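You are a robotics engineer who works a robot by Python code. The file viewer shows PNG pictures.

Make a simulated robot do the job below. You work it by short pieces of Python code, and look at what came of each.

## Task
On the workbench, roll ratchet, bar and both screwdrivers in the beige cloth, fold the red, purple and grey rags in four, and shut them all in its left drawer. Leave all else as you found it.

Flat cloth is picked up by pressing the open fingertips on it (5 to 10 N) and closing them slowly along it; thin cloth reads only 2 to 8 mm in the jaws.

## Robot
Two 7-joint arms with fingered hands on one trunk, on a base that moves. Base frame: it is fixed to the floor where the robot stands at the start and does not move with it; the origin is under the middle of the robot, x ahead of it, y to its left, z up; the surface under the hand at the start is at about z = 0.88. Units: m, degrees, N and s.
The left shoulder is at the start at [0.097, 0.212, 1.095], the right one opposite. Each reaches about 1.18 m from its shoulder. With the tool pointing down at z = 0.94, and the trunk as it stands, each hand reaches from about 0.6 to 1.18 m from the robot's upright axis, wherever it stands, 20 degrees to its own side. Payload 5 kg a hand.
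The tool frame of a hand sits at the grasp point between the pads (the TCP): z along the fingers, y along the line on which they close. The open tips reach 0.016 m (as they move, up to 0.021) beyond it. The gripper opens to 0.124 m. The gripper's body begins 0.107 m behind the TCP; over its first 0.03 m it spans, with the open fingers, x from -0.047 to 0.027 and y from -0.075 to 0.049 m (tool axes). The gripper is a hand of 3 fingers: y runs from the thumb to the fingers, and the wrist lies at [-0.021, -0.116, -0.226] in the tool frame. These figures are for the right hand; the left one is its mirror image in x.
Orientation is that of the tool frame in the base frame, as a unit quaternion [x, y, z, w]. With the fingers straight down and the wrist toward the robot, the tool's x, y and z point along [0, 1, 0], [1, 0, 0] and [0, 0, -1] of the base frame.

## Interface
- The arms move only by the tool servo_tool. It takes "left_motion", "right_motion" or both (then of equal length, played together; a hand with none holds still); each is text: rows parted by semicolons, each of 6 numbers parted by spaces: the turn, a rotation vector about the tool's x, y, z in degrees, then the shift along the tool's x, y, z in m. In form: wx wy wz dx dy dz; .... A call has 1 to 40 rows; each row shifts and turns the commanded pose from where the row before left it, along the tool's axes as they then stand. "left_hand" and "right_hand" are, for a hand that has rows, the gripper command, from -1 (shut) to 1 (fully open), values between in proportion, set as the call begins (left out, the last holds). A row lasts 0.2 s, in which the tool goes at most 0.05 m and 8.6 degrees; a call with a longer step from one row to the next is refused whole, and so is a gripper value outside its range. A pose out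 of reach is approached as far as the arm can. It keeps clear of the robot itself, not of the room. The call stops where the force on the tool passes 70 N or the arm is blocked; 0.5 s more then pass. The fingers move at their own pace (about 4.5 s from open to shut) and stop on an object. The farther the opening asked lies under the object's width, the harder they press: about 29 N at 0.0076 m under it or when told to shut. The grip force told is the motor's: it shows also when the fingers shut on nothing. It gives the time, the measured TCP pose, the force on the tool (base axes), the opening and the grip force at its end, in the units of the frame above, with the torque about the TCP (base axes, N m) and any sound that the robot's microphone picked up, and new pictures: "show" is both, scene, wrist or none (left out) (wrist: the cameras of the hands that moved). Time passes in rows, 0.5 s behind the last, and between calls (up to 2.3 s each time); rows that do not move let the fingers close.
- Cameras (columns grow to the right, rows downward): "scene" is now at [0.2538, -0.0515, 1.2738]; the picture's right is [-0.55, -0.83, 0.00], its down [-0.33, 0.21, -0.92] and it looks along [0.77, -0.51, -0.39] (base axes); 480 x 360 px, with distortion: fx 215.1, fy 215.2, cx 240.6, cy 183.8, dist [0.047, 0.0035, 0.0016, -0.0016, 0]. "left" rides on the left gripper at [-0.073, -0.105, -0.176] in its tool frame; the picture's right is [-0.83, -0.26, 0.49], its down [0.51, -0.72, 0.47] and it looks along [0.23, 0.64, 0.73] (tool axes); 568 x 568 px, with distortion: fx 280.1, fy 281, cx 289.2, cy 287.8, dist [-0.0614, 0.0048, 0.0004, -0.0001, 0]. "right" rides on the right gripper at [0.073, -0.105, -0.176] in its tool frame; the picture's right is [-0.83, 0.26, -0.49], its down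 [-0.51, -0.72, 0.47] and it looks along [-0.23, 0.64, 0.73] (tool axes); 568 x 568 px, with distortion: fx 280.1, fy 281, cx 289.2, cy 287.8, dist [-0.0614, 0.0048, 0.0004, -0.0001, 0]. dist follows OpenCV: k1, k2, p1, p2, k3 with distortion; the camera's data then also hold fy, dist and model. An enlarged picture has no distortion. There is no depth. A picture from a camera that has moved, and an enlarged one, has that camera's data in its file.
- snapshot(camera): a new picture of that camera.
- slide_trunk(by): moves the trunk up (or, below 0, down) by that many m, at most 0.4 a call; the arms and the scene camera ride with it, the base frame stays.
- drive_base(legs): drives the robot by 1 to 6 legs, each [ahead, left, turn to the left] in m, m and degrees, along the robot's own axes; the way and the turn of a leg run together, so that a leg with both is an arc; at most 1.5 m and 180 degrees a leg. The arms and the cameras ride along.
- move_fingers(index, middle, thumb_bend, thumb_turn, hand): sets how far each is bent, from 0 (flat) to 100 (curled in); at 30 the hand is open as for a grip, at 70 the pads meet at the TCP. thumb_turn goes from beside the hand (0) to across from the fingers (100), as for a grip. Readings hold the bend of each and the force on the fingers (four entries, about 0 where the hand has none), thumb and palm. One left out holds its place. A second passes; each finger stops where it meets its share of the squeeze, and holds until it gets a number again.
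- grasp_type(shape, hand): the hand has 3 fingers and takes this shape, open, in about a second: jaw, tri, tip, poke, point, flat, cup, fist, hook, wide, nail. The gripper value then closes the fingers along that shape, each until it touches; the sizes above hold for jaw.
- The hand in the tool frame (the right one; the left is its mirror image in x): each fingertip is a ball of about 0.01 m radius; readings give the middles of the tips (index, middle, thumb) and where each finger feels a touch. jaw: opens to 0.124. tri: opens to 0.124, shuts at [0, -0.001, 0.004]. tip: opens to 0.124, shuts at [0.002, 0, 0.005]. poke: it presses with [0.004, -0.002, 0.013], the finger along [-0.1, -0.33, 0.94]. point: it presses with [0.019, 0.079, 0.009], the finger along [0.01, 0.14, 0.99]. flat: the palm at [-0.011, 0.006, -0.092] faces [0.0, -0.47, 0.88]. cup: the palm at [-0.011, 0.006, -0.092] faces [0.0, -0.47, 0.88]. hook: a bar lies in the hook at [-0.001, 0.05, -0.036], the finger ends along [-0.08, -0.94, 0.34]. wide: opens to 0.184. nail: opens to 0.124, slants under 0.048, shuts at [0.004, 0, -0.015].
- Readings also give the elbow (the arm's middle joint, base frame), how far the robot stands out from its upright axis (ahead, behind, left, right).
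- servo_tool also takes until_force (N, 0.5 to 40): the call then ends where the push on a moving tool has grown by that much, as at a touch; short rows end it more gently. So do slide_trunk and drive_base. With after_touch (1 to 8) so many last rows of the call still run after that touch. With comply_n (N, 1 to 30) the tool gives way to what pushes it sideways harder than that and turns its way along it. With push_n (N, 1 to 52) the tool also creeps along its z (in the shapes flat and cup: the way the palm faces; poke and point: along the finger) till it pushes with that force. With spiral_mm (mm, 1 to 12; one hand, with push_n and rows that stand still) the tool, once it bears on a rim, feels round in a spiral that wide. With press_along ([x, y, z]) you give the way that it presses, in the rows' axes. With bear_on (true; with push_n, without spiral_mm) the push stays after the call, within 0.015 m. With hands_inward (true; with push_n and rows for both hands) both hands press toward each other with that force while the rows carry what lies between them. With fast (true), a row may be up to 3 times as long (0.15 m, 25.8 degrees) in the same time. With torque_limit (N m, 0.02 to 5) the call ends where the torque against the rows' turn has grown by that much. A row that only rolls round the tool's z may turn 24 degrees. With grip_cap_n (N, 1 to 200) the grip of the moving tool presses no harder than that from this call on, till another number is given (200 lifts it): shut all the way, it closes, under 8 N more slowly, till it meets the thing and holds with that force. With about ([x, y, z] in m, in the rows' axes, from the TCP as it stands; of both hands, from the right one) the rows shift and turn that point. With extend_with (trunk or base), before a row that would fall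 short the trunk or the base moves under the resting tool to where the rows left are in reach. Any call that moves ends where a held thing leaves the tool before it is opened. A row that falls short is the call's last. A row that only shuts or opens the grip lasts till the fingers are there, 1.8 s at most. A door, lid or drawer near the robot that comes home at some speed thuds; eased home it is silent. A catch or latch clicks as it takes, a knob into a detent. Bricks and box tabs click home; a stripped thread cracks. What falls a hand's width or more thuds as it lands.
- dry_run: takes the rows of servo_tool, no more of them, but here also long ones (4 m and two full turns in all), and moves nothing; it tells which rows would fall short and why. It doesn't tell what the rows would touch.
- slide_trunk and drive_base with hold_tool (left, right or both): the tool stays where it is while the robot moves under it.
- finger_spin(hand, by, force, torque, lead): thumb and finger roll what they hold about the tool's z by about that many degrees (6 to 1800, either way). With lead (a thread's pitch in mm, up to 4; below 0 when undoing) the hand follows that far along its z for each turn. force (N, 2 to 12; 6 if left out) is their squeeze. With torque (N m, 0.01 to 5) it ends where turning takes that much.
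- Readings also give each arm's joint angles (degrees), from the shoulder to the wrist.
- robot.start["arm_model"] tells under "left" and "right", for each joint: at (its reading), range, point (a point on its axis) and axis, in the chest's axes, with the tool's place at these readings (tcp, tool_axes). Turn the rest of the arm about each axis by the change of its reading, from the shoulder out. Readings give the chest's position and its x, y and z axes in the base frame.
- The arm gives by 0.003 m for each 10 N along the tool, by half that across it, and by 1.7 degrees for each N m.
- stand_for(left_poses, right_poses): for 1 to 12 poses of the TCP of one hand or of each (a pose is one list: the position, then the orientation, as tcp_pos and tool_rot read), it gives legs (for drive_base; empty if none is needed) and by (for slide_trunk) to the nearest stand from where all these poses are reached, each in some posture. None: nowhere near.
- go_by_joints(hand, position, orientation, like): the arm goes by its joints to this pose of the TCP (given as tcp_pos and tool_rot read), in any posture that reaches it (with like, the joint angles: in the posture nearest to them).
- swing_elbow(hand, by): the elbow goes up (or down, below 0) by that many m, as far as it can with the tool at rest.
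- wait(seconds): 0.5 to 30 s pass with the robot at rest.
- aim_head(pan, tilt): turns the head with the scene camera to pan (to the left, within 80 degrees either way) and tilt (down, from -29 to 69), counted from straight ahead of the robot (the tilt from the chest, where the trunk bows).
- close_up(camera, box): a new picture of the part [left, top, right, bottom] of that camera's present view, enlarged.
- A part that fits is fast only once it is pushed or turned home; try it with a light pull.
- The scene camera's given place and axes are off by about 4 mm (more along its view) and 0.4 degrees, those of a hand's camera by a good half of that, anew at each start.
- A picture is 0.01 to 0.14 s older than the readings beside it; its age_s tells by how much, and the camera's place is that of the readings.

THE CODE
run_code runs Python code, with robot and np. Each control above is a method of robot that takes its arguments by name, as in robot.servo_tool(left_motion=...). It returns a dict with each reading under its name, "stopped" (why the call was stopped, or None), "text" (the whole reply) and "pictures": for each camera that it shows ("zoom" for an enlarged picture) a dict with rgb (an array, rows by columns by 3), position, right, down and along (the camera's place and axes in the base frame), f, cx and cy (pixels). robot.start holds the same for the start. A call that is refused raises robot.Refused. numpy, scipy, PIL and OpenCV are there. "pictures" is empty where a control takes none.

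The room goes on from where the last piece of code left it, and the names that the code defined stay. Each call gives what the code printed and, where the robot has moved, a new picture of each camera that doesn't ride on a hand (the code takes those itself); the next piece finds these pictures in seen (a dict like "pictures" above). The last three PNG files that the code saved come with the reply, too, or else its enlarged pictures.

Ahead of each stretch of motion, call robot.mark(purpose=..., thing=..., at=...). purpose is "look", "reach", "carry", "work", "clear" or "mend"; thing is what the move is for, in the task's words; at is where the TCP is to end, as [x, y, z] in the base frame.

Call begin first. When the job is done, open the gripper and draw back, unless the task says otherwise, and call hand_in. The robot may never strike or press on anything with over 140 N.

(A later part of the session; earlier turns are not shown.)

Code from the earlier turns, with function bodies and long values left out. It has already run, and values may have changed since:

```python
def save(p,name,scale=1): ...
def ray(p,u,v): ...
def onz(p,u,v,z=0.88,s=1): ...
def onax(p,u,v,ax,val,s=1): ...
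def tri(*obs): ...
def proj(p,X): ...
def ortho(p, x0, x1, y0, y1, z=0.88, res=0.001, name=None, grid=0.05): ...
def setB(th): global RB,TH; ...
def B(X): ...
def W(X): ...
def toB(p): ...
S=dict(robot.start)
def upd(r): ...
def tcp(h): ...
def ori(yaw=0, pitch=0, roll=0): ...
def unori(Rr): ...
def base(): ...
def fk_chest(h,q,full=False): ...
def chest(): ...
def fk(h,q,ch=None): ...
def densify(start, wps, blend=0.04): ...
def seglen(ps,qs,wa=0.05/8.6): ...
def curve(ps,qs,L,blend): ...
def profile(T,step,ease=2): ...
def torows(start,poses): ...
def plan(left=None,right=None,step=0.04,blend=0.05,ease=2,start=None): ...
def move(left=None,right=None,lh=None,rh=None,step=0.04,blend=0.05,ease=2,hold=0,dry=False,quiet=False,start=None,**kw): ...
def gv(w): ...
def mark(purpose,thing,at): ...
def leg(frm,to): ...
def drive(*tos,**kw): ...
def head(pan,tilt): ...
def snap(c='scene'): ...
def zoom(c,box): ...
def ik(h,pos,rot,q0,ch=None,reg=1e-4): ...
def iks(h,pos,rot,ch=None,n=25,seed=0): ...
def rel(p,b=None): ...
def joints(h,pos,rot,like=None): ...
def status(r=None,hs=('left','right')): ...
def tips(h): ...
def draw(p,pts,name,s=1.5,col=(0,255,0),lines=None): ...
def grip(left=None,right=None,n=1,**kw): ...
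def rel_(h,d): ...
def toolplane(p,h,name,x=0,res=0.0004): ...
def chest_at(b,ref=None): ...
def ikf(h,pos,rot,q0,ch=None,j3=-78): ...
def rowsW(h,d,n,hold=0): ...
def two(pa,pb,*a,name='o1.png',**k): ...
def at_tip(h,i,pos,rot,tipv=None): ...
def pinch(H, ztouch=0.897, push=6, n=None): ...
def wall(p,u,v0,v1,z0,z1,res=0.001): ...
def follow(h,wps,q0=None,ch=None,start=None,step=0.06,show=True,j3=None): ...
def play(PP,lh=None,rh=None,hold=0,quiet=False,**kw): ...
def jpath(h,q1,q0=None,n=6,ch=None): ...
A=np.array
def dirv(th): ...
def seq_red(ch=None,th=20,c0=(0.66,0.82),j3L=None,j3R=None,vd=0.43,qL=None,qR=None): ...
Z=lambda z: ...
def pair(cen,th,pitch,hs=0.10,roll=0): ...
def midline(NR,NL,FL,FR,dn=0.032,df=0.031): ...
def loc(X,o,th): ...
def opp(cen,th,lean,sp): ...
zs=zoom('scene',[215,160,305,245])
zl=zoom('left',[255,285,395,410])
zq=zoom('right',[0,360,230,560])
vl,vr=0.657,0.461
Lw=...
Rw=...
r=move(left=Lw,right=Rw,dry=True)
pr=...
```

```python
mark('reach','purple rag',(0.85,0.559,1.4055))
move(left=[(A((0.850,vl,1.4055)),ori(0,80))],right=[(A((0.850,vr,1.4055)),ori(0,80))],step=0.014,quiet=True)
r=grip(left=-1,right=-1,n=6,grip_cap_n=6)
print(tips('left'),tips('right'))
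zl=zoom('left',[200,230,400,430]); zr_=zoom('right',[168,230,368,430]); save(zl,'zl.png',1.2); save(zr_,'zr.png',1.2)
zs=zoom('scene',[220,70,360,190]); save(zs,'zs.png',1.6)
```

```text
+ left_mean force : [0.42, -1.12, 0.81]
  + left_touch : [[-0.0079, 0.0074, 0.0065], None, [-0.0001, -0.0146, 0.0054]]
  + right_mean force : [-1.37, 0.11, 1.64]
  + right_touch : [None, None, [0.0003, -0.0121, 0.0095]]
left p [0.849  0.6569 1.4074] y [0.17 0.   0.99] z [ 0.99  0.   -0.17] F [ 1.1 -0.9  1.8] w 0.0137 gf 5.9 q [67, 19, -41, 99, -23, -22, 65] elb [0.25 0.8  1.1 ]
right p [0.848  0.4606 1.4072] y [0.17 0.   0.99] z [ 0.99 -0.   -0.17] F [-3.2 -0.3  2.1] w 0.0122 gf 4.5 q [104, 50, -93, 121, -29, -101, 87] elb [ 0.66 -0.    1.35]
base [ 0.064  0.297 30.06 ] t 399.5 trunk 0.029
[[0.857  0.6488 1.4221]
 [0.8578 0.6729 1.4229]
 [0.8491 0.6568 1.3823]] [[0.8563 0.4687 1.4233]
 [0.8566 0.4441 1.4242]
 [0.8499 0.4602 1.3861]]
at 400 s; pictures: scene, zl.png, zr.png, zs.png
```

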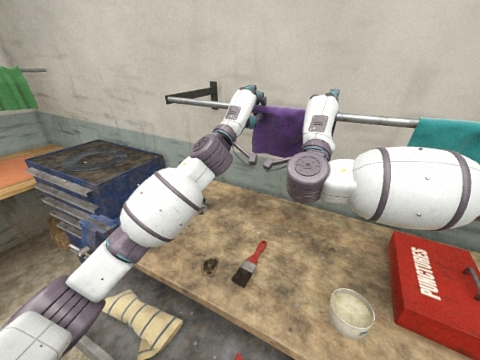

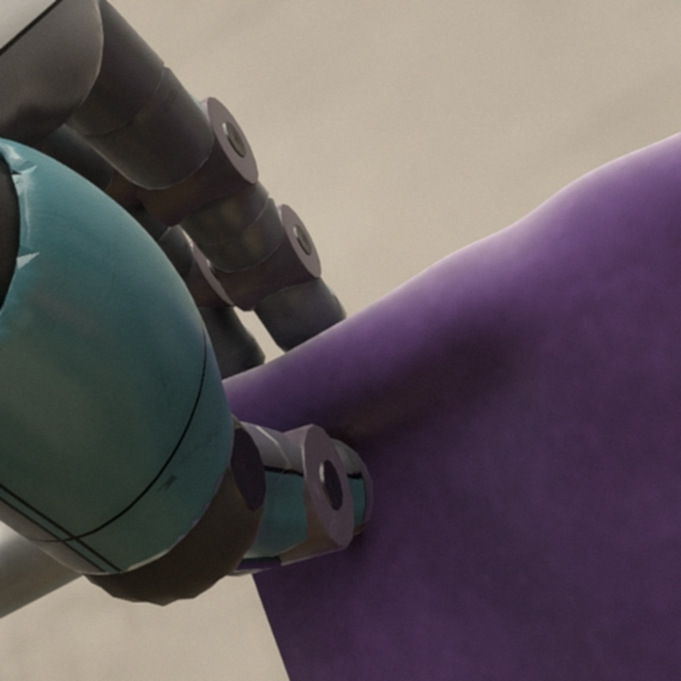

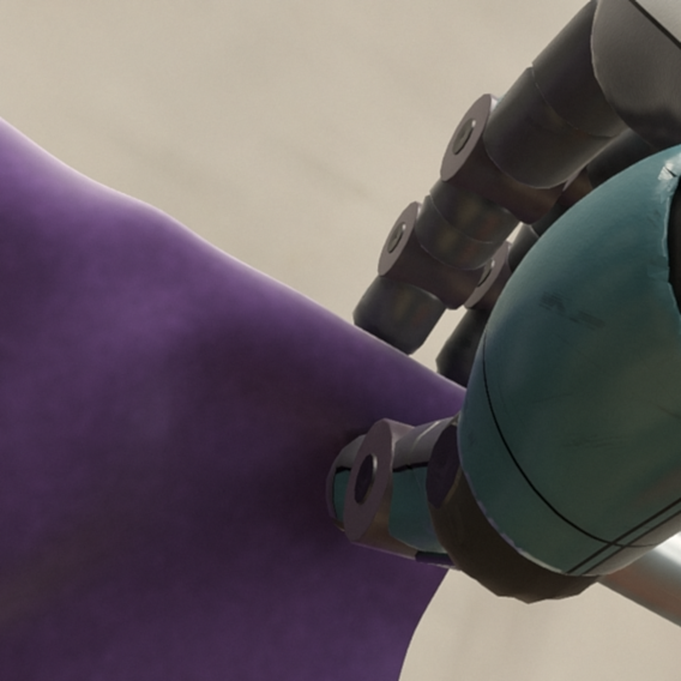

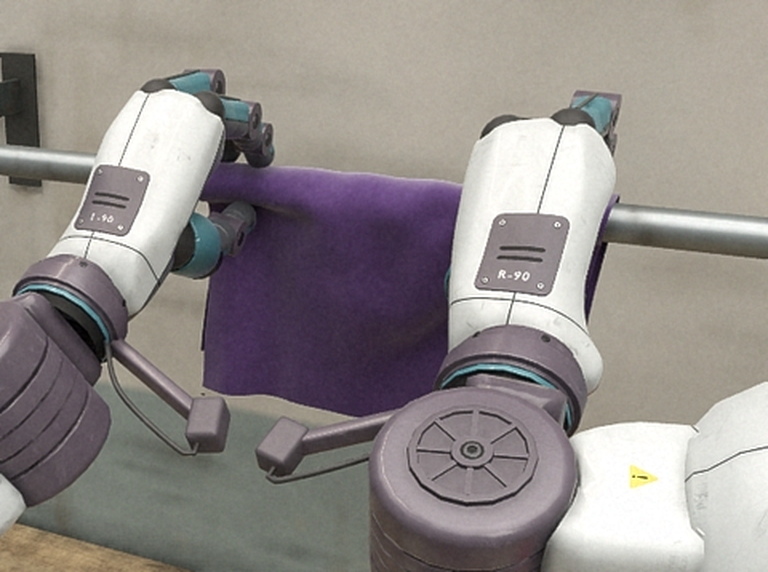

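```python
mark('work','purple rag',(0.82,0.559,1.411))
rows='; '.join(['0 0 0 0 0 -0.002']*14+['0 0 0 0 0 0']*2)
r=upd(robot.servo_tool(left_motion=rows,right_motion=rows,left_hand=-1,right_hand=-1,grip_cap_n=10)); status(r)
print(tips('left'),tips('right'))
zl=zoom('left',[200,230,440,470]); zr_=zoom('right',[128,230,368,470]); save(zl,'zl.png',1.2); save(zr_,'zr.png',1.2)
zs=zoom('scene',[220,70,360,190]); save(zs,'zs.png',1.6)
```

```text
+ left_mean force : [0.21, -1.09, -0.88]
  + right_mean force : [0.38, -0.36, 0.48]
left p [0.8224 0.6568 1.411 ] y [0.17 0.   0.99] z [ 0.99 -0.   -0.17] F [ 0.5 -1.  -0.9] w 0.0036 gf 9.7 q [66, 22, -42, 104, -22, -24, 66] elb [0.23 0.82 1.1 ]
right p [0.8225 0.4609 1.4109] y [0.17 0.   0.99] z [ 0.99 -0.   -0.17] F [ 0.5 -0.2  0.5] w 0.0068 gf 10.1 q [104, 49, -93, 124, -29, -104, 85] elb [0.66 0.   1.35]
base [ 0.064  0.297 30.06 ] t 403.2 trunk 0.029
[[0.8278 0.6486 1.4166]
 [0.8277 0.672  1.4159]
 [0.8225 0.6571 1.3991]] [[0.8277 0.4701 1.4197]
 [0.8277 0.4458 1.4198]
 [0.8232 0.46   1.4021]]
at 404 s; pictures: scene, zl.png, zr.png, zs.png
```

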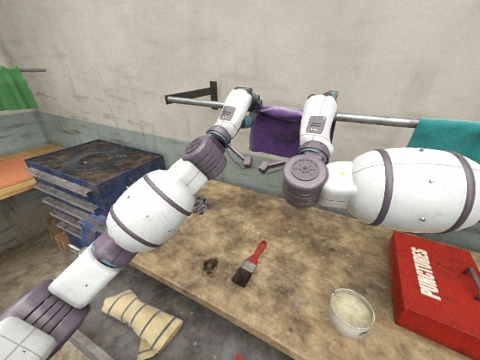

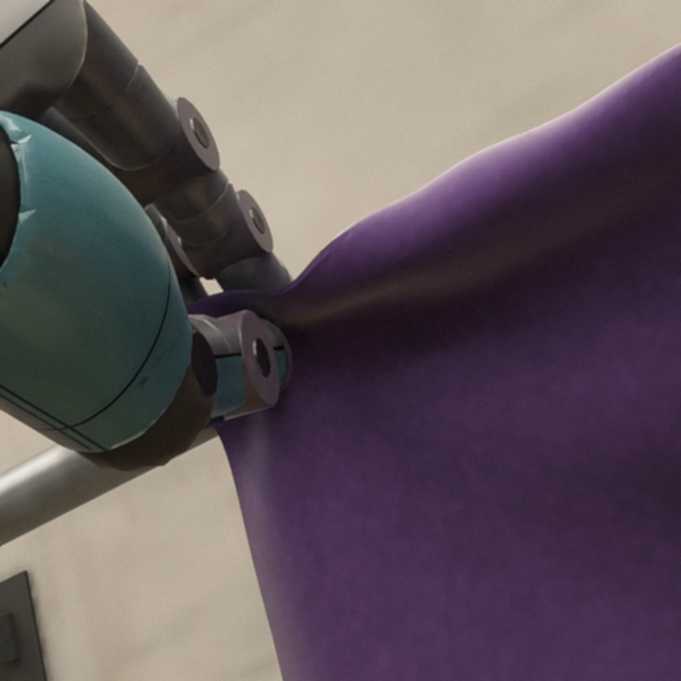

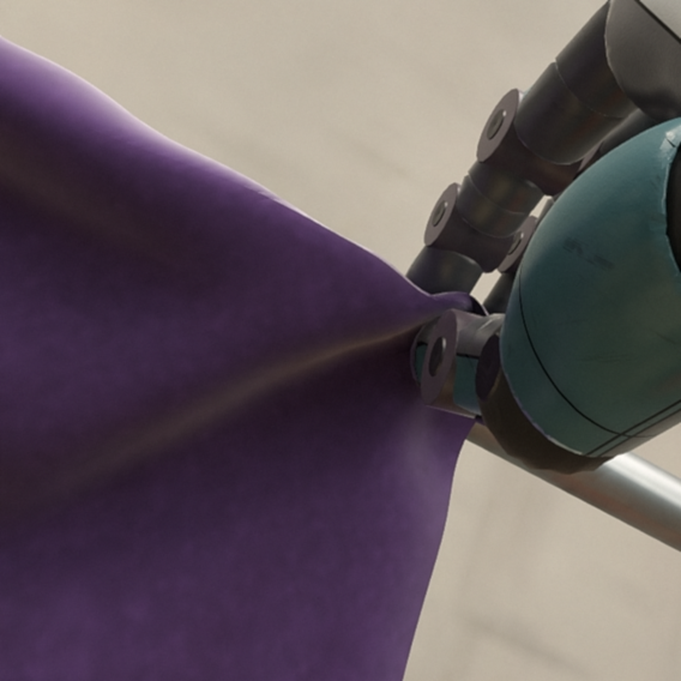

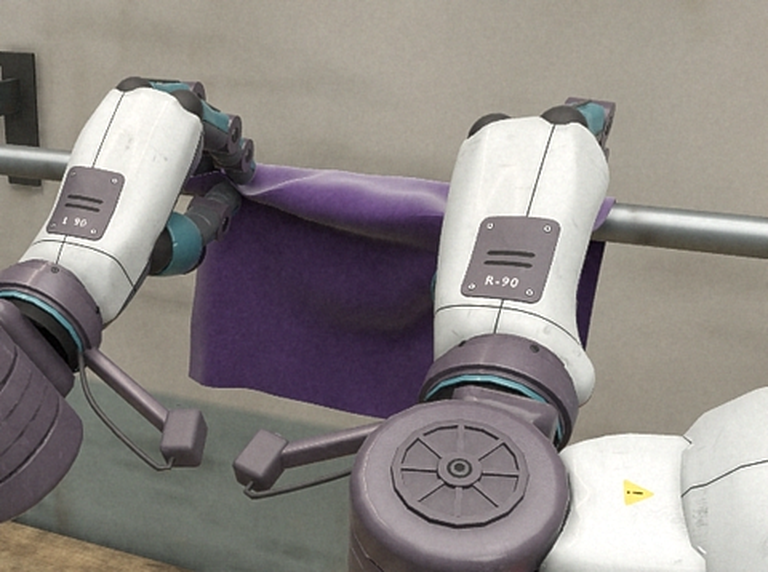

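```python
th=12;f=dirv(th);l=dirv(th+90);c=A((0.665,0.825,0));hs=0.098
P=[pair((0.79,0.559,1.45),2,62,hs),pair((0.715,0.575,1.50),8,36,hs),pair((0.685,0.70,1.37),14,22,hs),pair((0.71,0.81,1.21),14,20,hs),pair(c+f*0.125+Z(1.085),th,20,hs)]
Lw=[p[0] for p in P];Rw=[p[1] for p in P]
follow('left',Lw);follow('right',Rw)
r=move(left=Lw,right=Rw,dry=True,step=0.028,blend=0.07)
if 'every row is in reach' in r['text']:
    mark('carry','purple rag',tuple(c+f*0.125+Z(1.085)))
    move(left=Lw,right=Rw,step=0.028,lh=-1,rh=-1,grip_cap_n=200,blend=0.07)
    head(5,54)
    ps=snap('scene'); pl=snap('left'); pr=snap('right')
    save(pl,'l.png',1.5); save(pr,'r.png',1.5)
    x,y=proj(ps,c+f*0.125+Z(1.0)); zs=zoom('scene',[int(x-50),int(y-40),int(x+50),int(y+40)]); save(zs,'zs.png',1.8)
```

```text
left [0.787 0.657 1.45 ] err 0.0 q [ 77.  26. -42. 110.  14. -48.  43.] elb [0.24 0.86 1.18] wr [0.53 0.67 1.45]
left [0.701 0.672 1.5  ] err 0.0 q [ 94.  29. -42. 111.  42. -82.  39.] elb [0.25 0.89 1.31] wr [0.47 0.66 1.61]
left [0.661 0.795 1.37 ] err 0.0 q [ 86.  40. -42. 110.  49. -82.  35.] elb [0.16 0.93 1.26] wr [0.47 0.77 1.54]
left [0.686 0.905 1.21 ] err 0.0 q [ 72.  44. -42. 100.  47. -65.  25.] elb [0.1  0.93 1.19] wr [0.5  0.88 1.38]
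left [0.767 0.947 1.085] err 0.0 q [ 68.  35. -42.  81.  45. -52.  13.] elb [0.16 0.89 1.14] wr [0.58 0.93 1.26]
right [0.793 0.461 1.45 ] err 0.0 q [ 119.   49.  -93.  128.    4. -107.   87.] elb [0.65 0.   1.44] wr [0.54 0.43 1.45]
right [0.729 0.478 1.5  ] err 0.0 q [ 138.   46.  -93.  123.   49. -101.   88.] elb [ 0.61 -0.    1.55] wr [0.51 0.43 1.61]
right [0.709 0.605 1.37 ] err 0.0 q [127.  34. -93. 115.  53. -96.  92.] elb [0.65 0.11 1.51] wr [0.53 0.54 1.54]
right [0.734 0.715 1.21 ] err 0.0 q [109.  23. -93. 102.  38. -93.  94.] elb [0.66 0.22 1.39] wr [0.56 0.65 1.38]
right [0.808 0.755 1.085] err 0.0 q [ 97.  19. -93.  86.  27. -84.  92.] elb [0.66 0.26 1.3 ] wr [0.63 0.7  1.26]
31 rows: every row is in reach
left fingertips at the last pose, as now bent (base frame): [[0.989, 0.716, 1.084], [0.989, 0.739, 1.084], [0.971, 0.725, 1.079]]
right fingertips at the last pose, as now bent (base frame): [[0.983, 0.537, 1.086], [0.982, 0.512, 1.087], [0.965, 0.528, 1.081]]
left p [0.7674 0.9472 1.0852] y [0.92 0.19 0.34] z [ 0.34  0.07 -0.94] F [ 1.2 -2.7  0.2] w 0.0 gf 28.6 q [81, 42, -66, 81, 52, -42, 25] elb [0.14 0.93 1.22]
right p [0.8072 0.7568 1.0867] y [0.92 0.19 0.34] z [ 0.34  0.07 -0.94] F [-0.5  1.7  0.3] w 0.0 gf 29.7 q [96, 18, -90, 86, 26, -85, 90] elb [0.65 0.26 1.29]
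base [ 0.064  0.297 30.06 ] t 410.6 trunk 0.029
Traceback (most recent call last):
  File "code144", line 13, in <module>
    x,y=proj(ps,c+f*0.125+Z(1.0)); zs=zoom('scene',[int(x-50),int(y-40),int(x+50),int(y+40)]); save(zs,'zs.png',1.8)
    ^^^
ValueError: not enough values to unpack (expected 2, got 1)
at 412 s; pictures: scene, l.png, r.png
```

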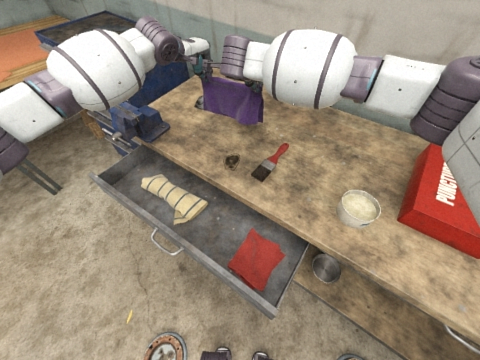

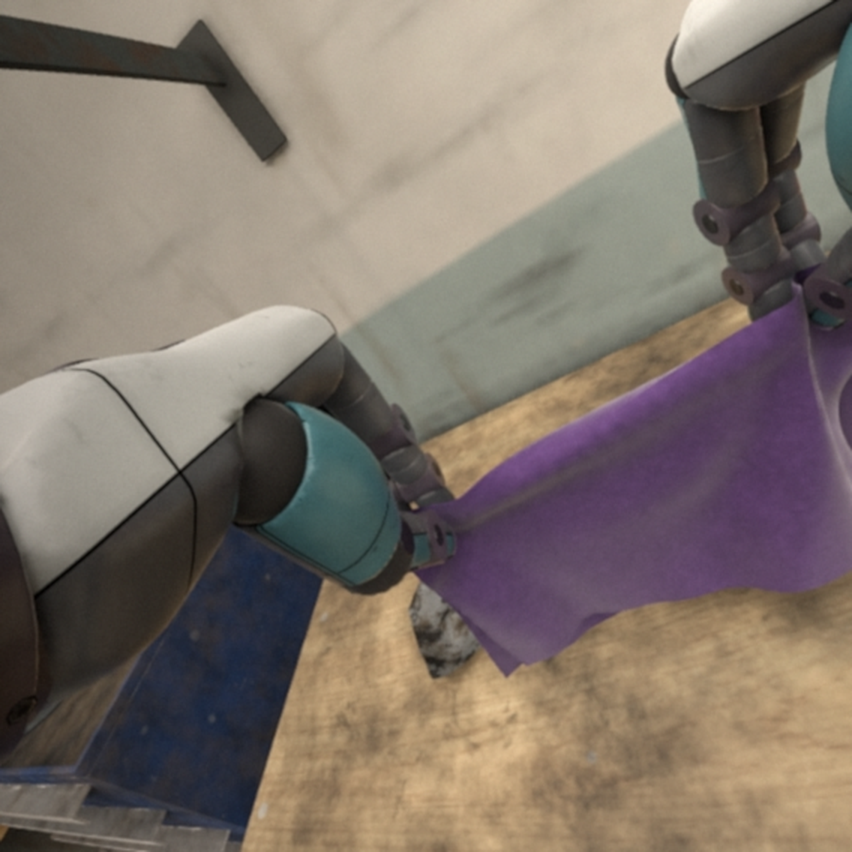

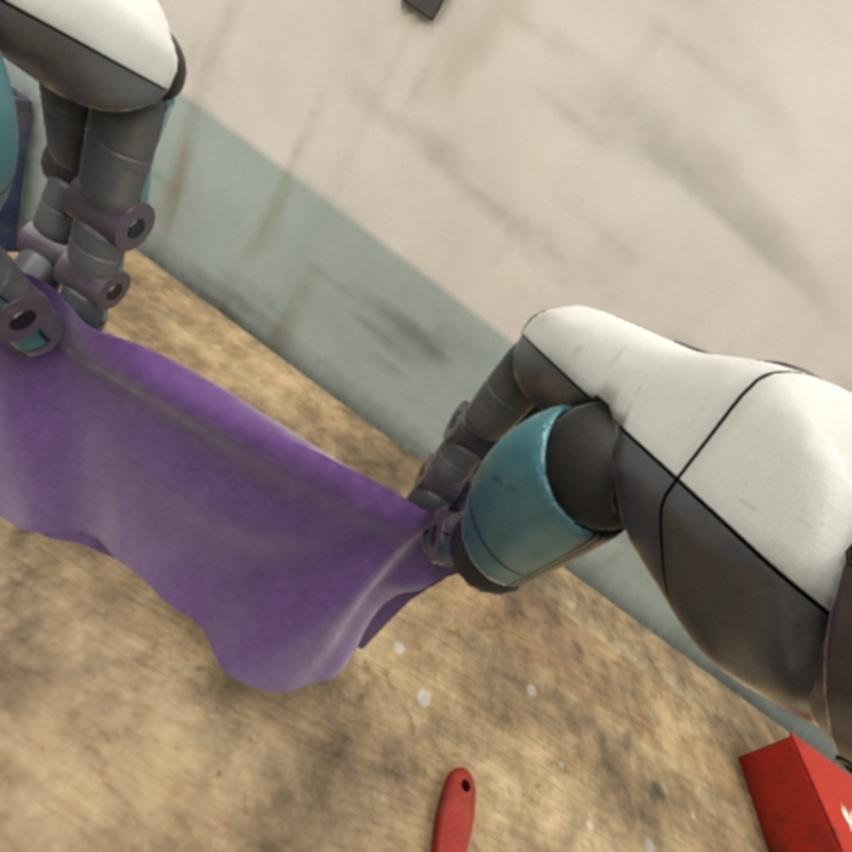

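```python
zs=zoom('scene',[190,60,280,135]); save(zs,'zs.png',1.8)
zr_=zoom('right',[128,280,348,480]); save(zr_,'zr.png',1.4)
zl=zoom('left',[420,150,568,420]); save(zl,'zl.png',1.4)
print(tips('left'),tips('right'))
```

```text
[[0.7763 0.9418 1.081 ]
 [0.7674 0.9606 1.0819]
 [0.7573 0.9443 1.0787]] [[0.8119 0.7653 1.0834]
 [0.8241 0.7433 1.0836]
 [0.8056 0.7485 1.0839]]
at 412 s; pictures: zs.png, zr.png, zl.png
```

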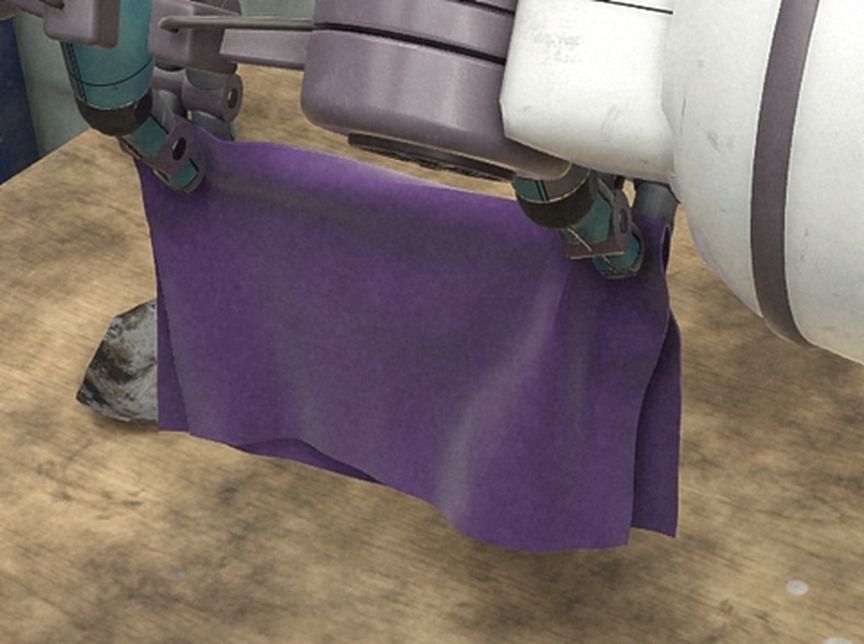

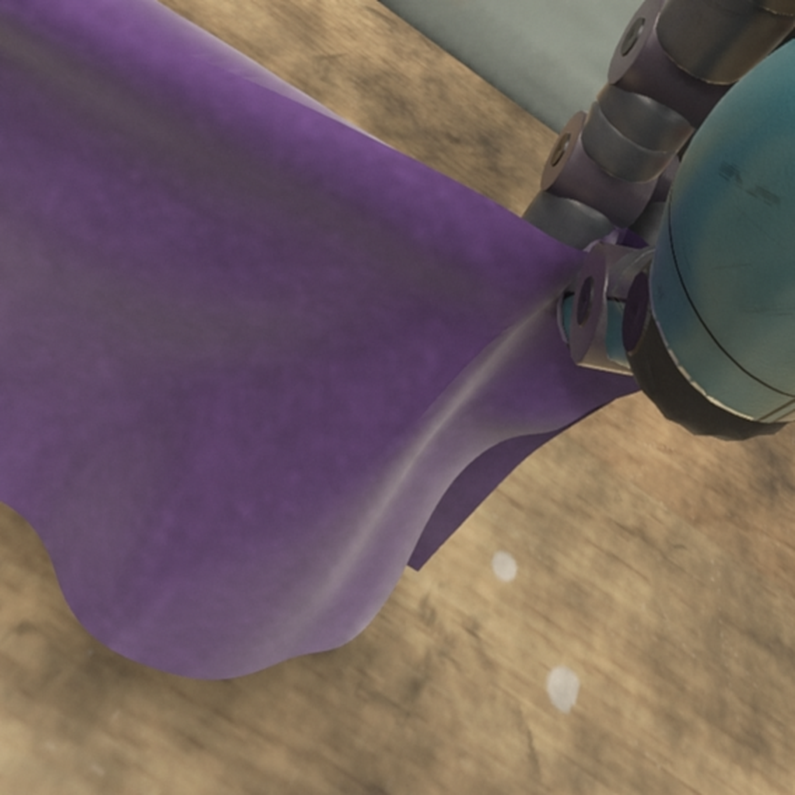

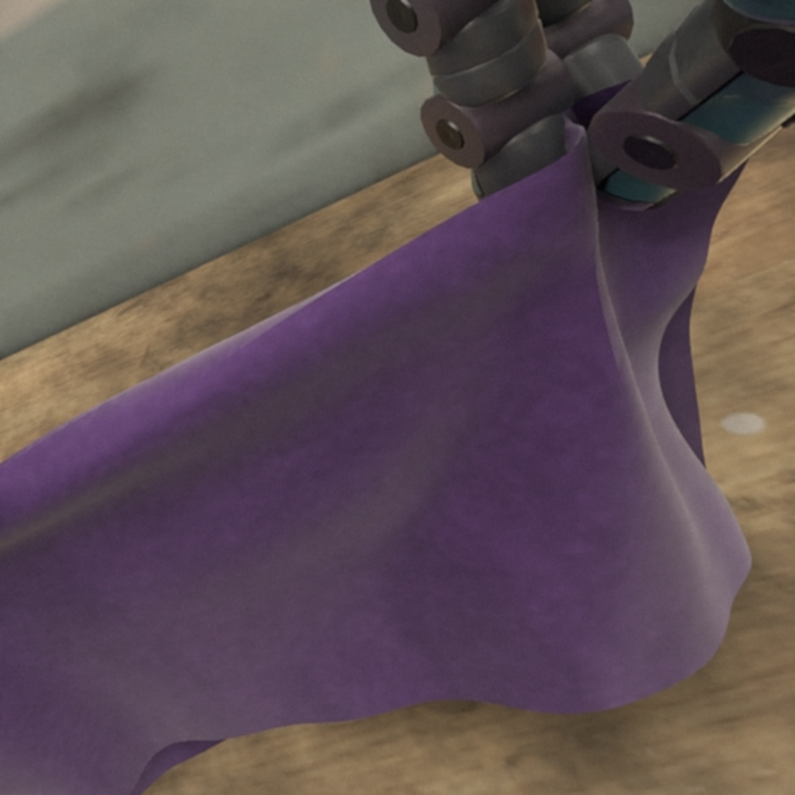

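```python
hs=0.097
P=[pair(c+f*0.14+Z(1.058),th,38,hs),pair(c+f*0.11+Z(1.03),th,42,hs),pair(c+f*0.045+Z(0.997),th,42,hs)]
P2=[pair(c-f*0.02+Z(0.945),th,38,hs),pair(c-f*0.066+Z(0.912),th,35,hs),pair(c-f*0.08+Z(0.908),th,35,hs)]
r=move(left=[p[0] for p in P+P2],right=[p[1] for p in P+P2],dry=True,step=0.018)
mark('carry','purple rag',tuple(c-f*0.08+Z(0.908)))
move(left=[p[0] for p in P],right=[p[1] for p in P],step=0.018,blend=0.025)
pl=snap('left'); pr=snap('right'); save(pl,'l.png',1.5); save(pr,'r.png',1.5)
```

```text
23 rows: every row is in reach
left fingertips at the last pose, as now bent (base frame): [[0.784, 0.725, 0.907], [0.781, 0.747, 0.907], [0.768, 0.733, 0.899]]
right fingertips at the last pose, as now bent (base frame): [[0.774, 0.545, 0.909], [0.78, 0.521, 0.911], [0.763, 0.53, 0.906]]
left p [0.689  0.9294 0.9976] y [0.73 0.15 0.67] z [ 0.65  0.14 -0.75] F [ 0.9 -2.4 -0.1] w 0.0 gf 28.9 q [49, 46, -43, 95, 12, -20, 45] elb [0.01 0.89 1.08]
right p [0.7295 0.7396 0.9979] y [0.73 0.15 0.67] z [ 0.65  0.15 -0.74] F [-0.2  2.2  0.1] w 0.0 gf 28.5 q [88, 16, -103, 95, -4, -97, 108] elb [0.64 0.27 1.22]
base [ 0.064  0.297 30.06 ] t 415.4 trunk 0.029
at 415 s; pictures: scene, l.png, r.png
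```

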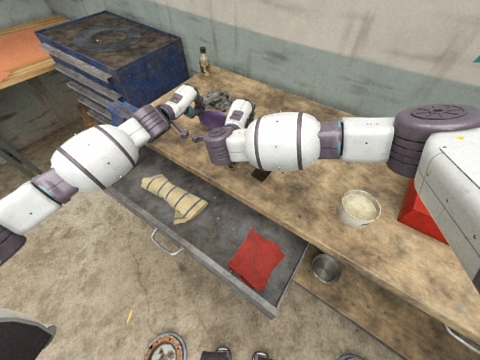

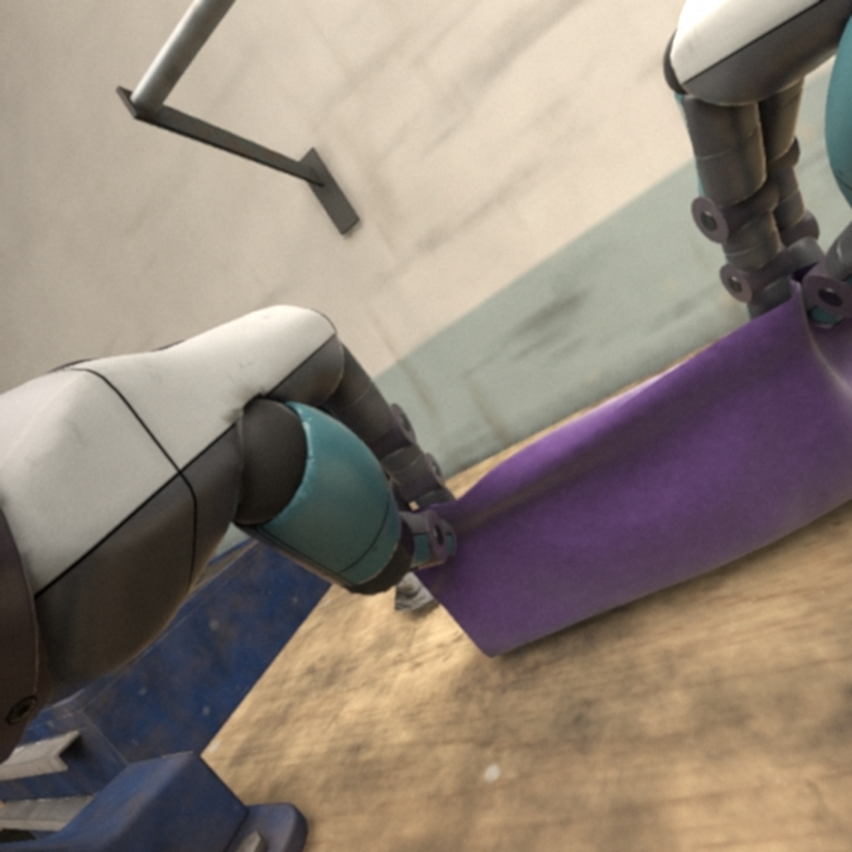

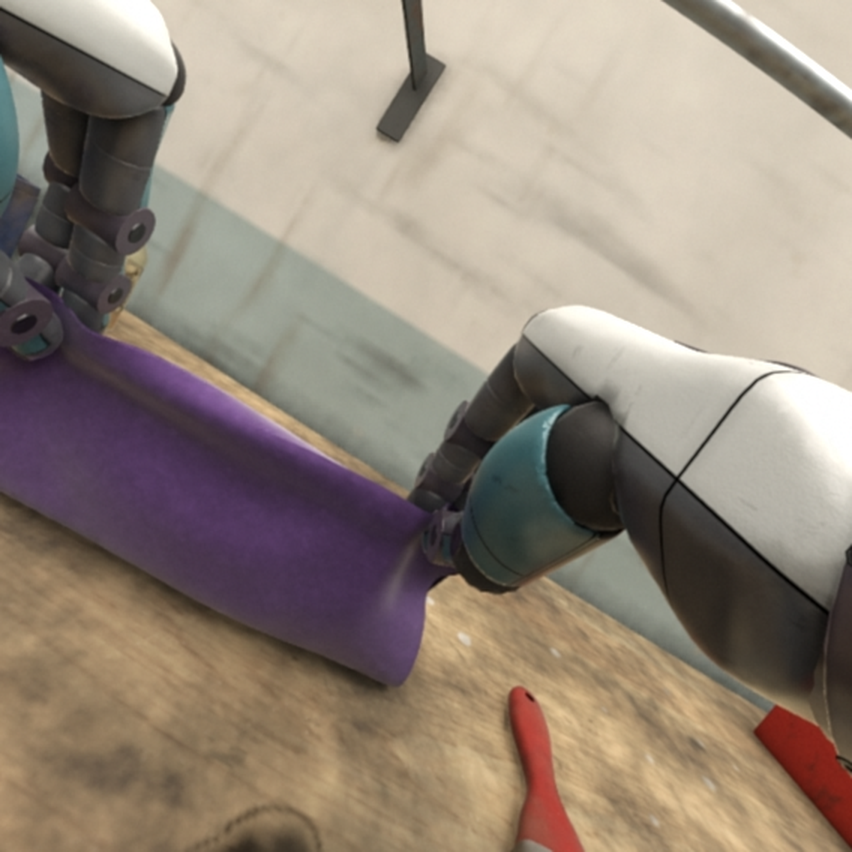

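```python
move(left=[p[0] for p in P2],right=[p[1] for p in P2],step=0.018,blend=0.025)
mark('clear','purple rag',tuple(c+Z(1.0)))
r=upd(robot.servo_tool(left_motion=rowsW('left',-f*0.004+Z(0.009),5),right_motion=rowsW('right',-f*0.004+Z(0.009),5),left_hand=gv(0.066),right_hand=gv(0.066)))
P=[pair(c-f*0.098+Z(0.945),th,30,hs)]
Lw=[P[0][0],(c-f*0.085+l*0.12+Z(1.0),ori(th-35,12)),(c-f*0.065+l*0.10+Z(1.0),ori(th-80,0))]
Rw=[P[0][1],(c-f*0.03-l*0.12+Z(1.0),ori(th+35,12)),(c+f*0.045-l*0.10+Z(1.0),ori(th+80,0))]
r=move(left=Lw,right=Rw,dry=True)
if 'every row is in reach' in r['text']:
    mark('reach','purple rag',tuple(c+Z(1.0)))
    move(left=Lw,right=Rw,step=0.035)
ps=snap('scene'); pl=snap('left'); pr=snap('right')
save(pl,'l.png',1.5); save(pr,'r.png',1.5); zs=zoom('scene',[170,100,270,185]); save(zs,'zs.png',1.8)
```

```text
left p [0.5675 0.9029 0.9074] y [0.8  0.17 0.58] z [ 0.57  0.12 -0.81] F [ 1.  -2.2  0.4] w 0.0 gf 29.0 q [32, 54, -37, 105, 6, -20, 50] elb [-0.1   0.88  1.07]
right p [0.6068 0.7135 0.9082] y [0.8  0.17 0.58] z [ 0.57  0.11 -0.82] F [-0.1  1.9  0. ] w 0.0 gf 29.1 q [79, 13, -105, 100, -4, -106, 111] elb [0.6  0.28 1.15]
base [ 0.064  0.297 30.06 ] t 418.1 trunk 0.029
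16 rows: every row is in reach
left fingertips at the last pose, as now bent (base frame): [[0.787, 0.692, 0.989], [0.811, 0.694, 0.989], [0.785, 0.777, 0.992]]
right fingertips at the last pose, as now bent (base frame): [[0.893, 0.573, 0.991], [0.917, 0.569, 0.991], [0.882, 0.489, 0.993]]
left p [0.5806 0.9095 0.9944] y [ 0.38 -0.93 -0.  ] z [-0.01 -0.   -1.  ] F [ 1.2  0.2 -0.3] w 0.067 gf 0.1 q [82, 45, -68, 70, 110, -81, -78] elb [0.12 0.94 1.23]
right p [0.7294 0.7379 0.9959] y [-0.04  1.   -0.  ] z [-0. -0. -1.] F [-0.2  0.1  0.2] w 0.067 gf 0.0 q [101, 25, -102, 78, 99, -40, -13] elb [0.67 0.2  1.32]
base [ 0.064  0.297 30.06 ] t 423.8 trunk 0.029
at 424 s; pictures: scene, l.png, r.png, zs.png
```

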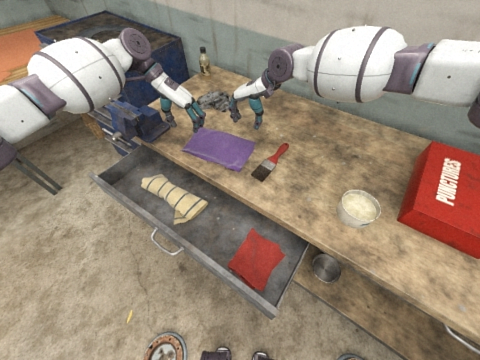

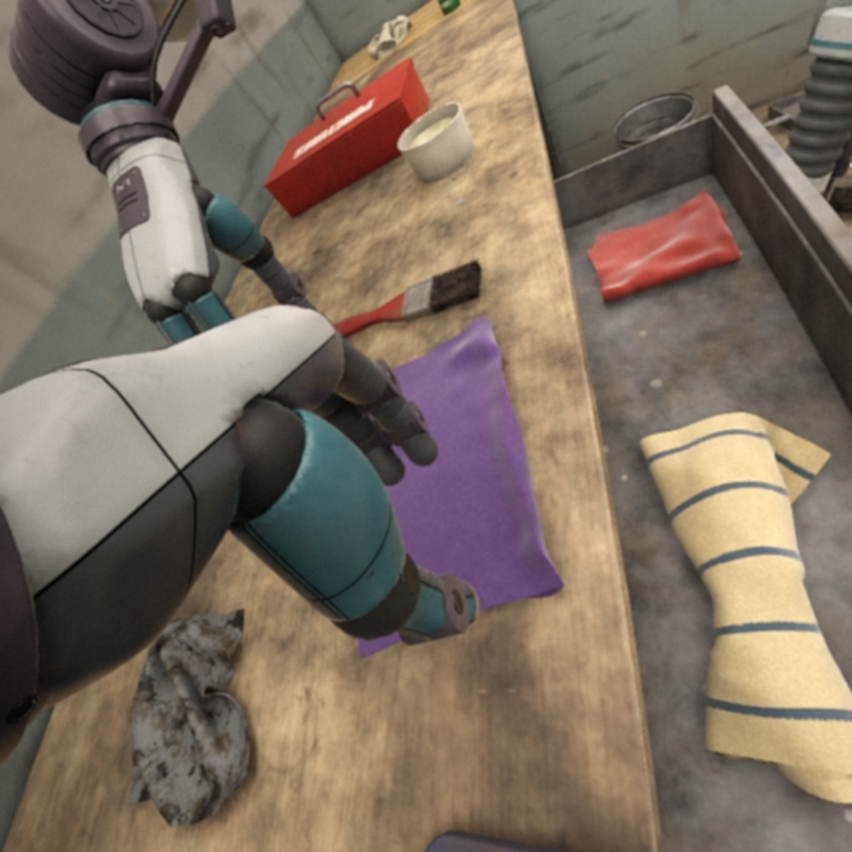

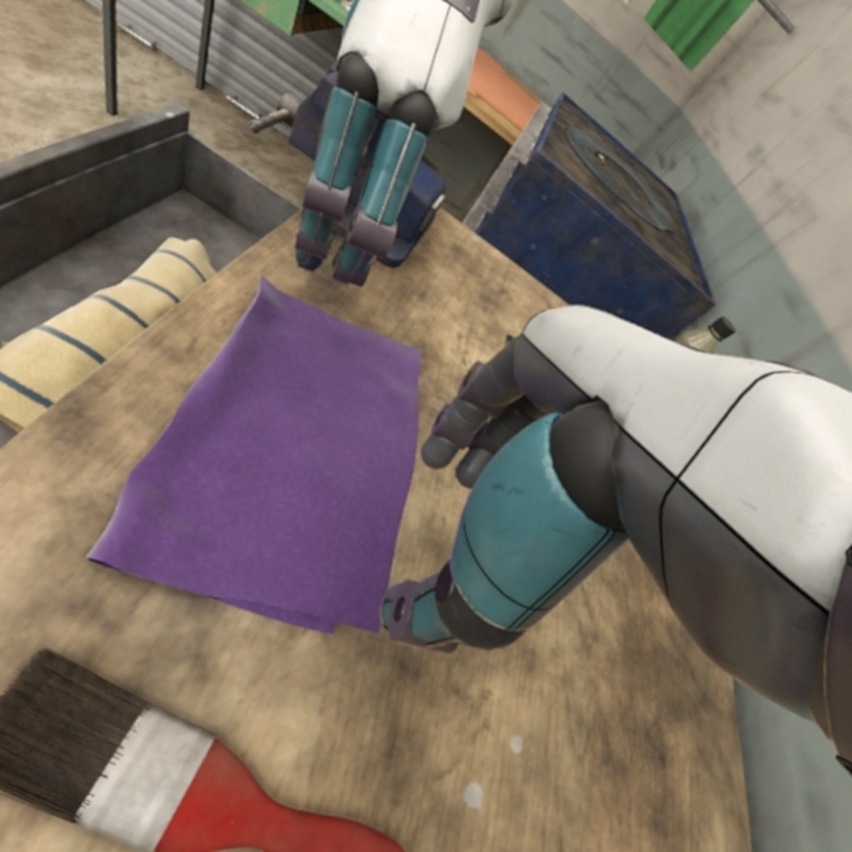

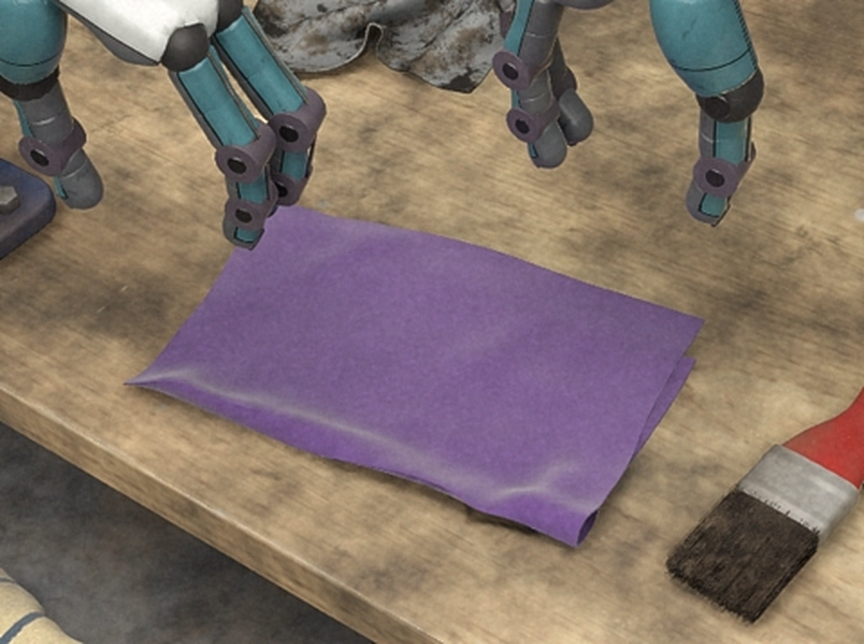

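```python
for nm,a in [('near right',[(pr,88,557,1.5),(pl,489,320,1.5),(zs,580,540,1.8)]),('near left',[(pr,263,277,1.5),(pl,564,588,1.5),(zs,124,383,1.8)]),('far left',[(pr,421,351,1.5),(pl,360,657,1.5)]),('far right',[(pr,379,631,1.5),(zs,704,320,1.8)]),('far right low',[(pr,334,632,1.5),(zs,696,360,1.8)])]:
    print(nm,tri(*a),[onz(p,x,y,0.887,s) for p,x,y,s in a])
ortho(pr,0.53,0.80,0.64,1.0,z=0.887,res=0.0005,name='o.png',grid=0.02)
zl=zoom('left',[220,330,400,460]); save(zl,'zl.png',1.3)
zq=zoom('right',[200,190,310,300]); save(zq,'zq.png',1.3)
```

```text
near right (array([0.5919, 0.6679, 0.8928]), [0.0031, 0.002, 0.0025]) [array([0.5875, 0.6697, 0.887 ]), array([0.5956, 0.6635, 0.887 ]), array([0.597 , 0.6684, 0.887 ])]
near left (array([0.5408, 0.9229, 0.892 ]), [0.0021, 0.0019, 0.0025]) [array([0.5366, 0.9279, 0.887 ]), array([0.5417, 0.9239, 0.887 ]), array([0.546 , 0.9261, 0.887 ])]
far left (array([0.6975, 0.97  , 0.886 ]), [0.0018, 0.0018]) [array([0.6959, 0.9669, 0.887 ]), array([0.6987, 0.9707, 0.887 ])]
far right (array([0.7602, 0.7044, 0.8877]), [0.0023, 0.0023]) [array([0.7596, 0.7068, 0.887 ]), array([0.7616, 0.7026, 0.887 ])]
far right low (array([0.7321, 0.6915, 0.8876]), [0.0024, 0.0024]) [array([0.7313, 0.6938, 0.887 ]), array([0.7334, 0.6895, 0.887 ])]
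at 424 s; pictures: o.png, zl.png, zq.png
```

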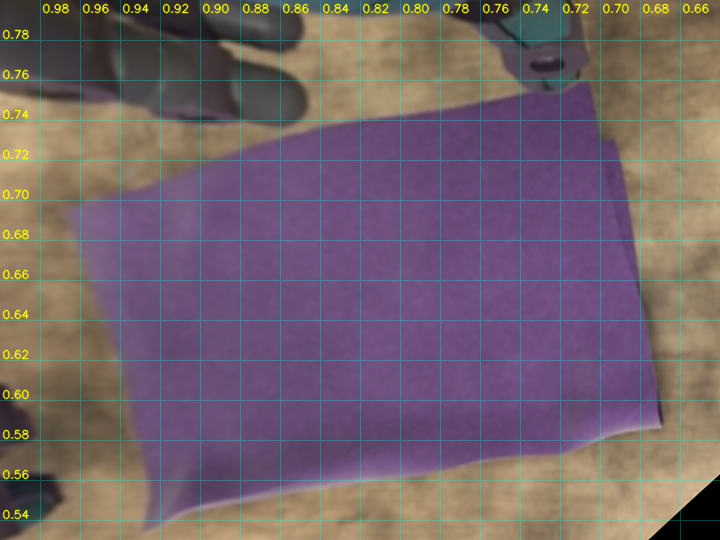

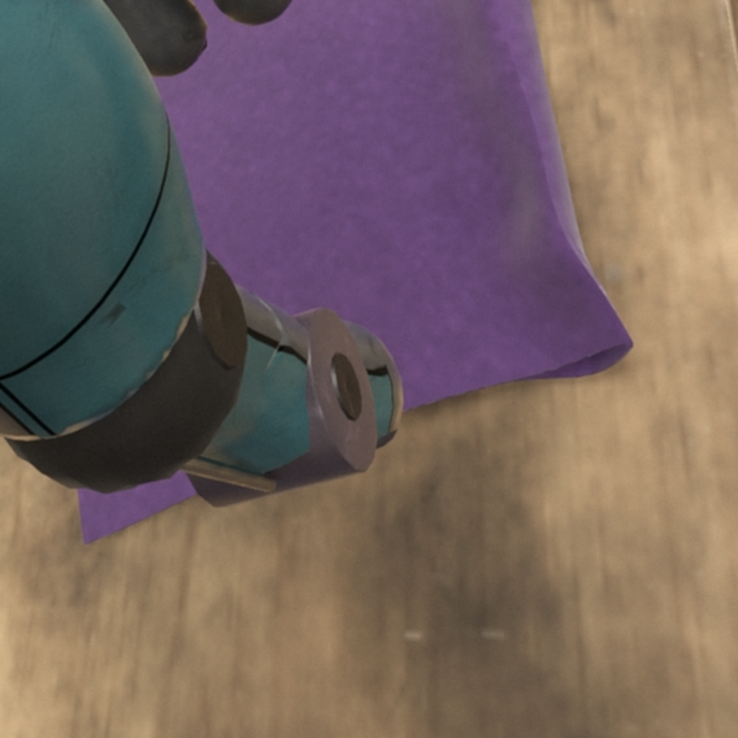

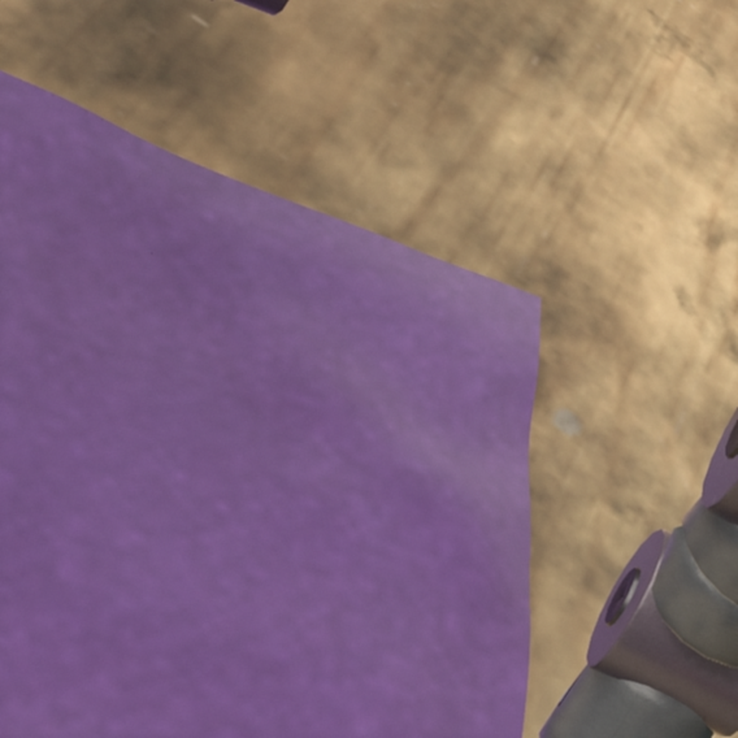

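```python
pn,pf,th2=midline((0.592,0.668),(0.541,0.923),(0.696,0.967),(0.758,0.703),dn=0.030,df=0.040); print(pn,pf,th2,np.linalg.norm(pf-pn))
l2=dirv(th2+90)[:2]
pn0,pf0=pn.copy(),pf.copy()
pn=pn-l2*0.006;pf=pf+l2*0.006
mark('reach','purple rag',(0.65,0.815,0.90))
Lw=[(np.r_[pn,0.945],ori(th2-90,1.5)),(np.r_[pn,0.9025],ori(th2-90,1.5))]
Rw=[(np.r_[pf,0.945],ori(th2+90,1.5)),(np.r_[pf,0.9025],ori(th2+90,1.5))]
move(left=Lw,right=Rw,step=0.022,blend=0.03,ease=3)
z4='; '.join(['0 0 0 0 0 0']*2)
r=upd(robot.servo_tool(left_motion=z4,right_motion=z4,push_n=7,bear_on=True)); status(r)
for h in ('left','right'): print(tips(h),B(A(S[h+'_wrist_torque'])))
pl0=snap('left'); pr0=snap('right'); zs0=zoom('scene',[170,110,270,185]); save(zs0,'zs.png',1.8)
```

```text
[0.5956 0.8027] [0.6882 0.8254] 13.8260618006287 0.09528914059913303
left p [0.5971 0.7967 0.9018] y [ 0.24 -0.97  0.02] z [ 0.01 -0.02 -1.  ] F [ 0.8 -0.1 -0.2] w 0.067 gf 0.0 q [76, 39, -72, 75, 107, -75, -80] elb [0.15 0.91 1.18]
right p [0.6872 0.8319 0.9027] y [-0.24  0.97  0.02] z [ 0.    0.03 -1.  ] F [0.1 0.  0.6] w 0.067 gf 0.1 q [90, 12, -97, 60, 105, -41, -36] elb [0.63 0.31 1.24]
base [ 0.064  0.297 30.06 ] t 426.5 trunk 0.029
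  + left_mean force : [0.83, -0.17, 2.95]
  + left_still pressing with : 7
  + right_mean force : [0.35, 0.11, 2.06]
  + right_still pressing with : 7
left p [0.5968 0.7964 0.8996] y [ 0.24 -0.97  0.02] z [ 0.01 -0.01 -1.  ] F [0.9 0.2 6.6] w 0.0673 gf 0.0 q [75, 39, -72, 75, 107, -75, -80] elb [0.15 0.91 1.18]
right p [0.687  0.8315 0.9   ] y [-0.24  0.97  0.02] z [ 0.    0.02 -1.  ] F [0.4 0.2 5.7] w 0.067 gf 0.1 q [90, 12, -97, 60, 105, -42, -36] elb [0.63 0.31 1.24]
base [ 0.064  0.297 30.06 ] t 427.2 trunk 0.029
[[0.598  0.7534 0.8956]
 [0.6213 0.7578 0.8954]
 [0.5865 0.84   0.8952]] [ 0.2914  0.2307 -0.09  ]
[[0.6692 0.87   0.8959]
 [0.6923 0.8775 0.8959]
 [0.6981 0.7889 0.8948]] [-0.2857 -0.0535  0.02  ]
at 427 s; pictures: scene, zs.png
```

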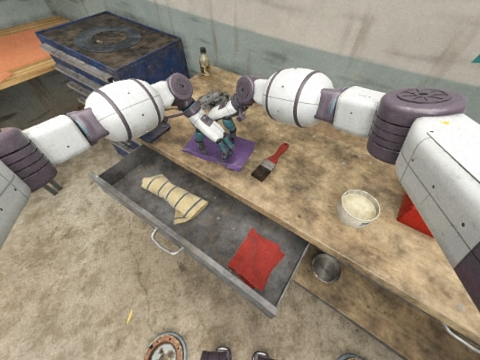

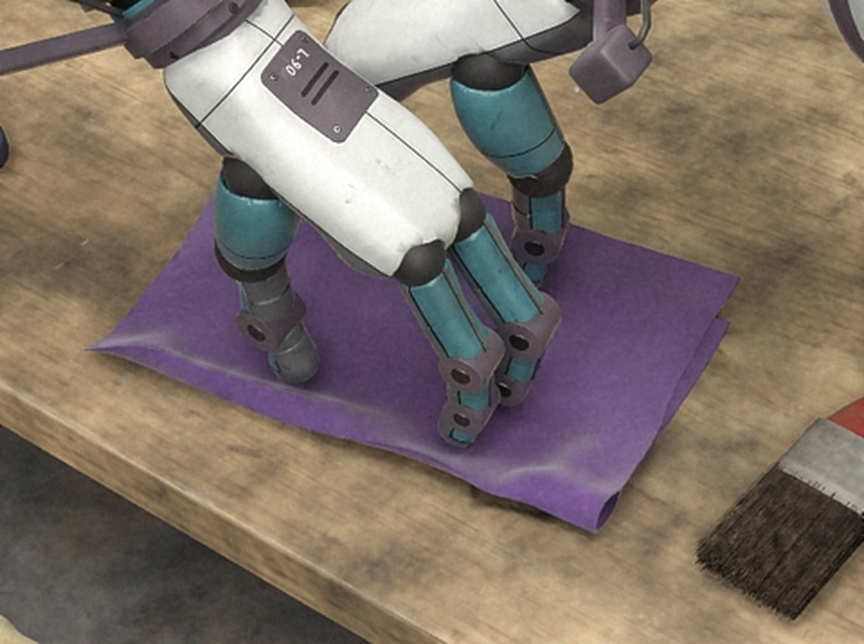

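```python
print(S['clock'],S['left_gripper_width'],S['right_gripper_width'],tcp('left')[0],tcp('right')[0])
mark('work','purple rag',(0.642,0.814,0.899))
rows='0.7 0 0 0 0 0; 0 0 0 0 0 0; 0 0 0 0 0 0'
r=upd(robot.servo_tool(left_motion=rows,right_motion=rows,push_n=7,bear_on=True)); status(r)
for h in ('left','right'): print(tips(h),B(A(S[h+'_wrist_torque'])))
```

```text
427.2 0.0673 0.067 [0.5968 0.7964 0.8996] [0.687  0.8315 0.9   ]
  + left_mean force : [0.91, -0.25, 6.59]
  + left_still pressing with : 7
  + right_mean force : [0.32, 0.86, 6.65]
  + right_still pressing with : 7
left p [0.5965 0.7964 0.8993] y [ 0.24 -0.97  0.01] z [ 0.   -0.01 -1.  ] F [1.1 0.2 5.9] w 0.0659 gf 0.2 q [76, 39, -72, 75, 107, -75, -80] elb [0.15 0.91 1.18]
right p [0.6874 0.8318 0.8997] y [-0.24  0.97  0.01] z [ 0.01  0.01 -1.  ] F [0.1 1.3 6.6] w 0.0666 gf 0.0 q [90, 11, -97, 59, 105, -42, -36] elb [0.63 0.31 1.24]
base [ 0.064  0.297 30.06 ] t 428.4 trunk 0.029
[[0.5978 0.752  0.8946]
 [0.621  0.7579 0.8948]
 [0.5863 0.8401 0.8952]] [-0.0251  0.0968 -0.08  ]
[[0.6696 0.8702 0.895 ]
 [0.6926 0.8778 0.895 ]
 [0.6983 0.7895 0.8953]] [-0.3653 -0.1052  0.02  ]
at 428 s; pictures: scene
```

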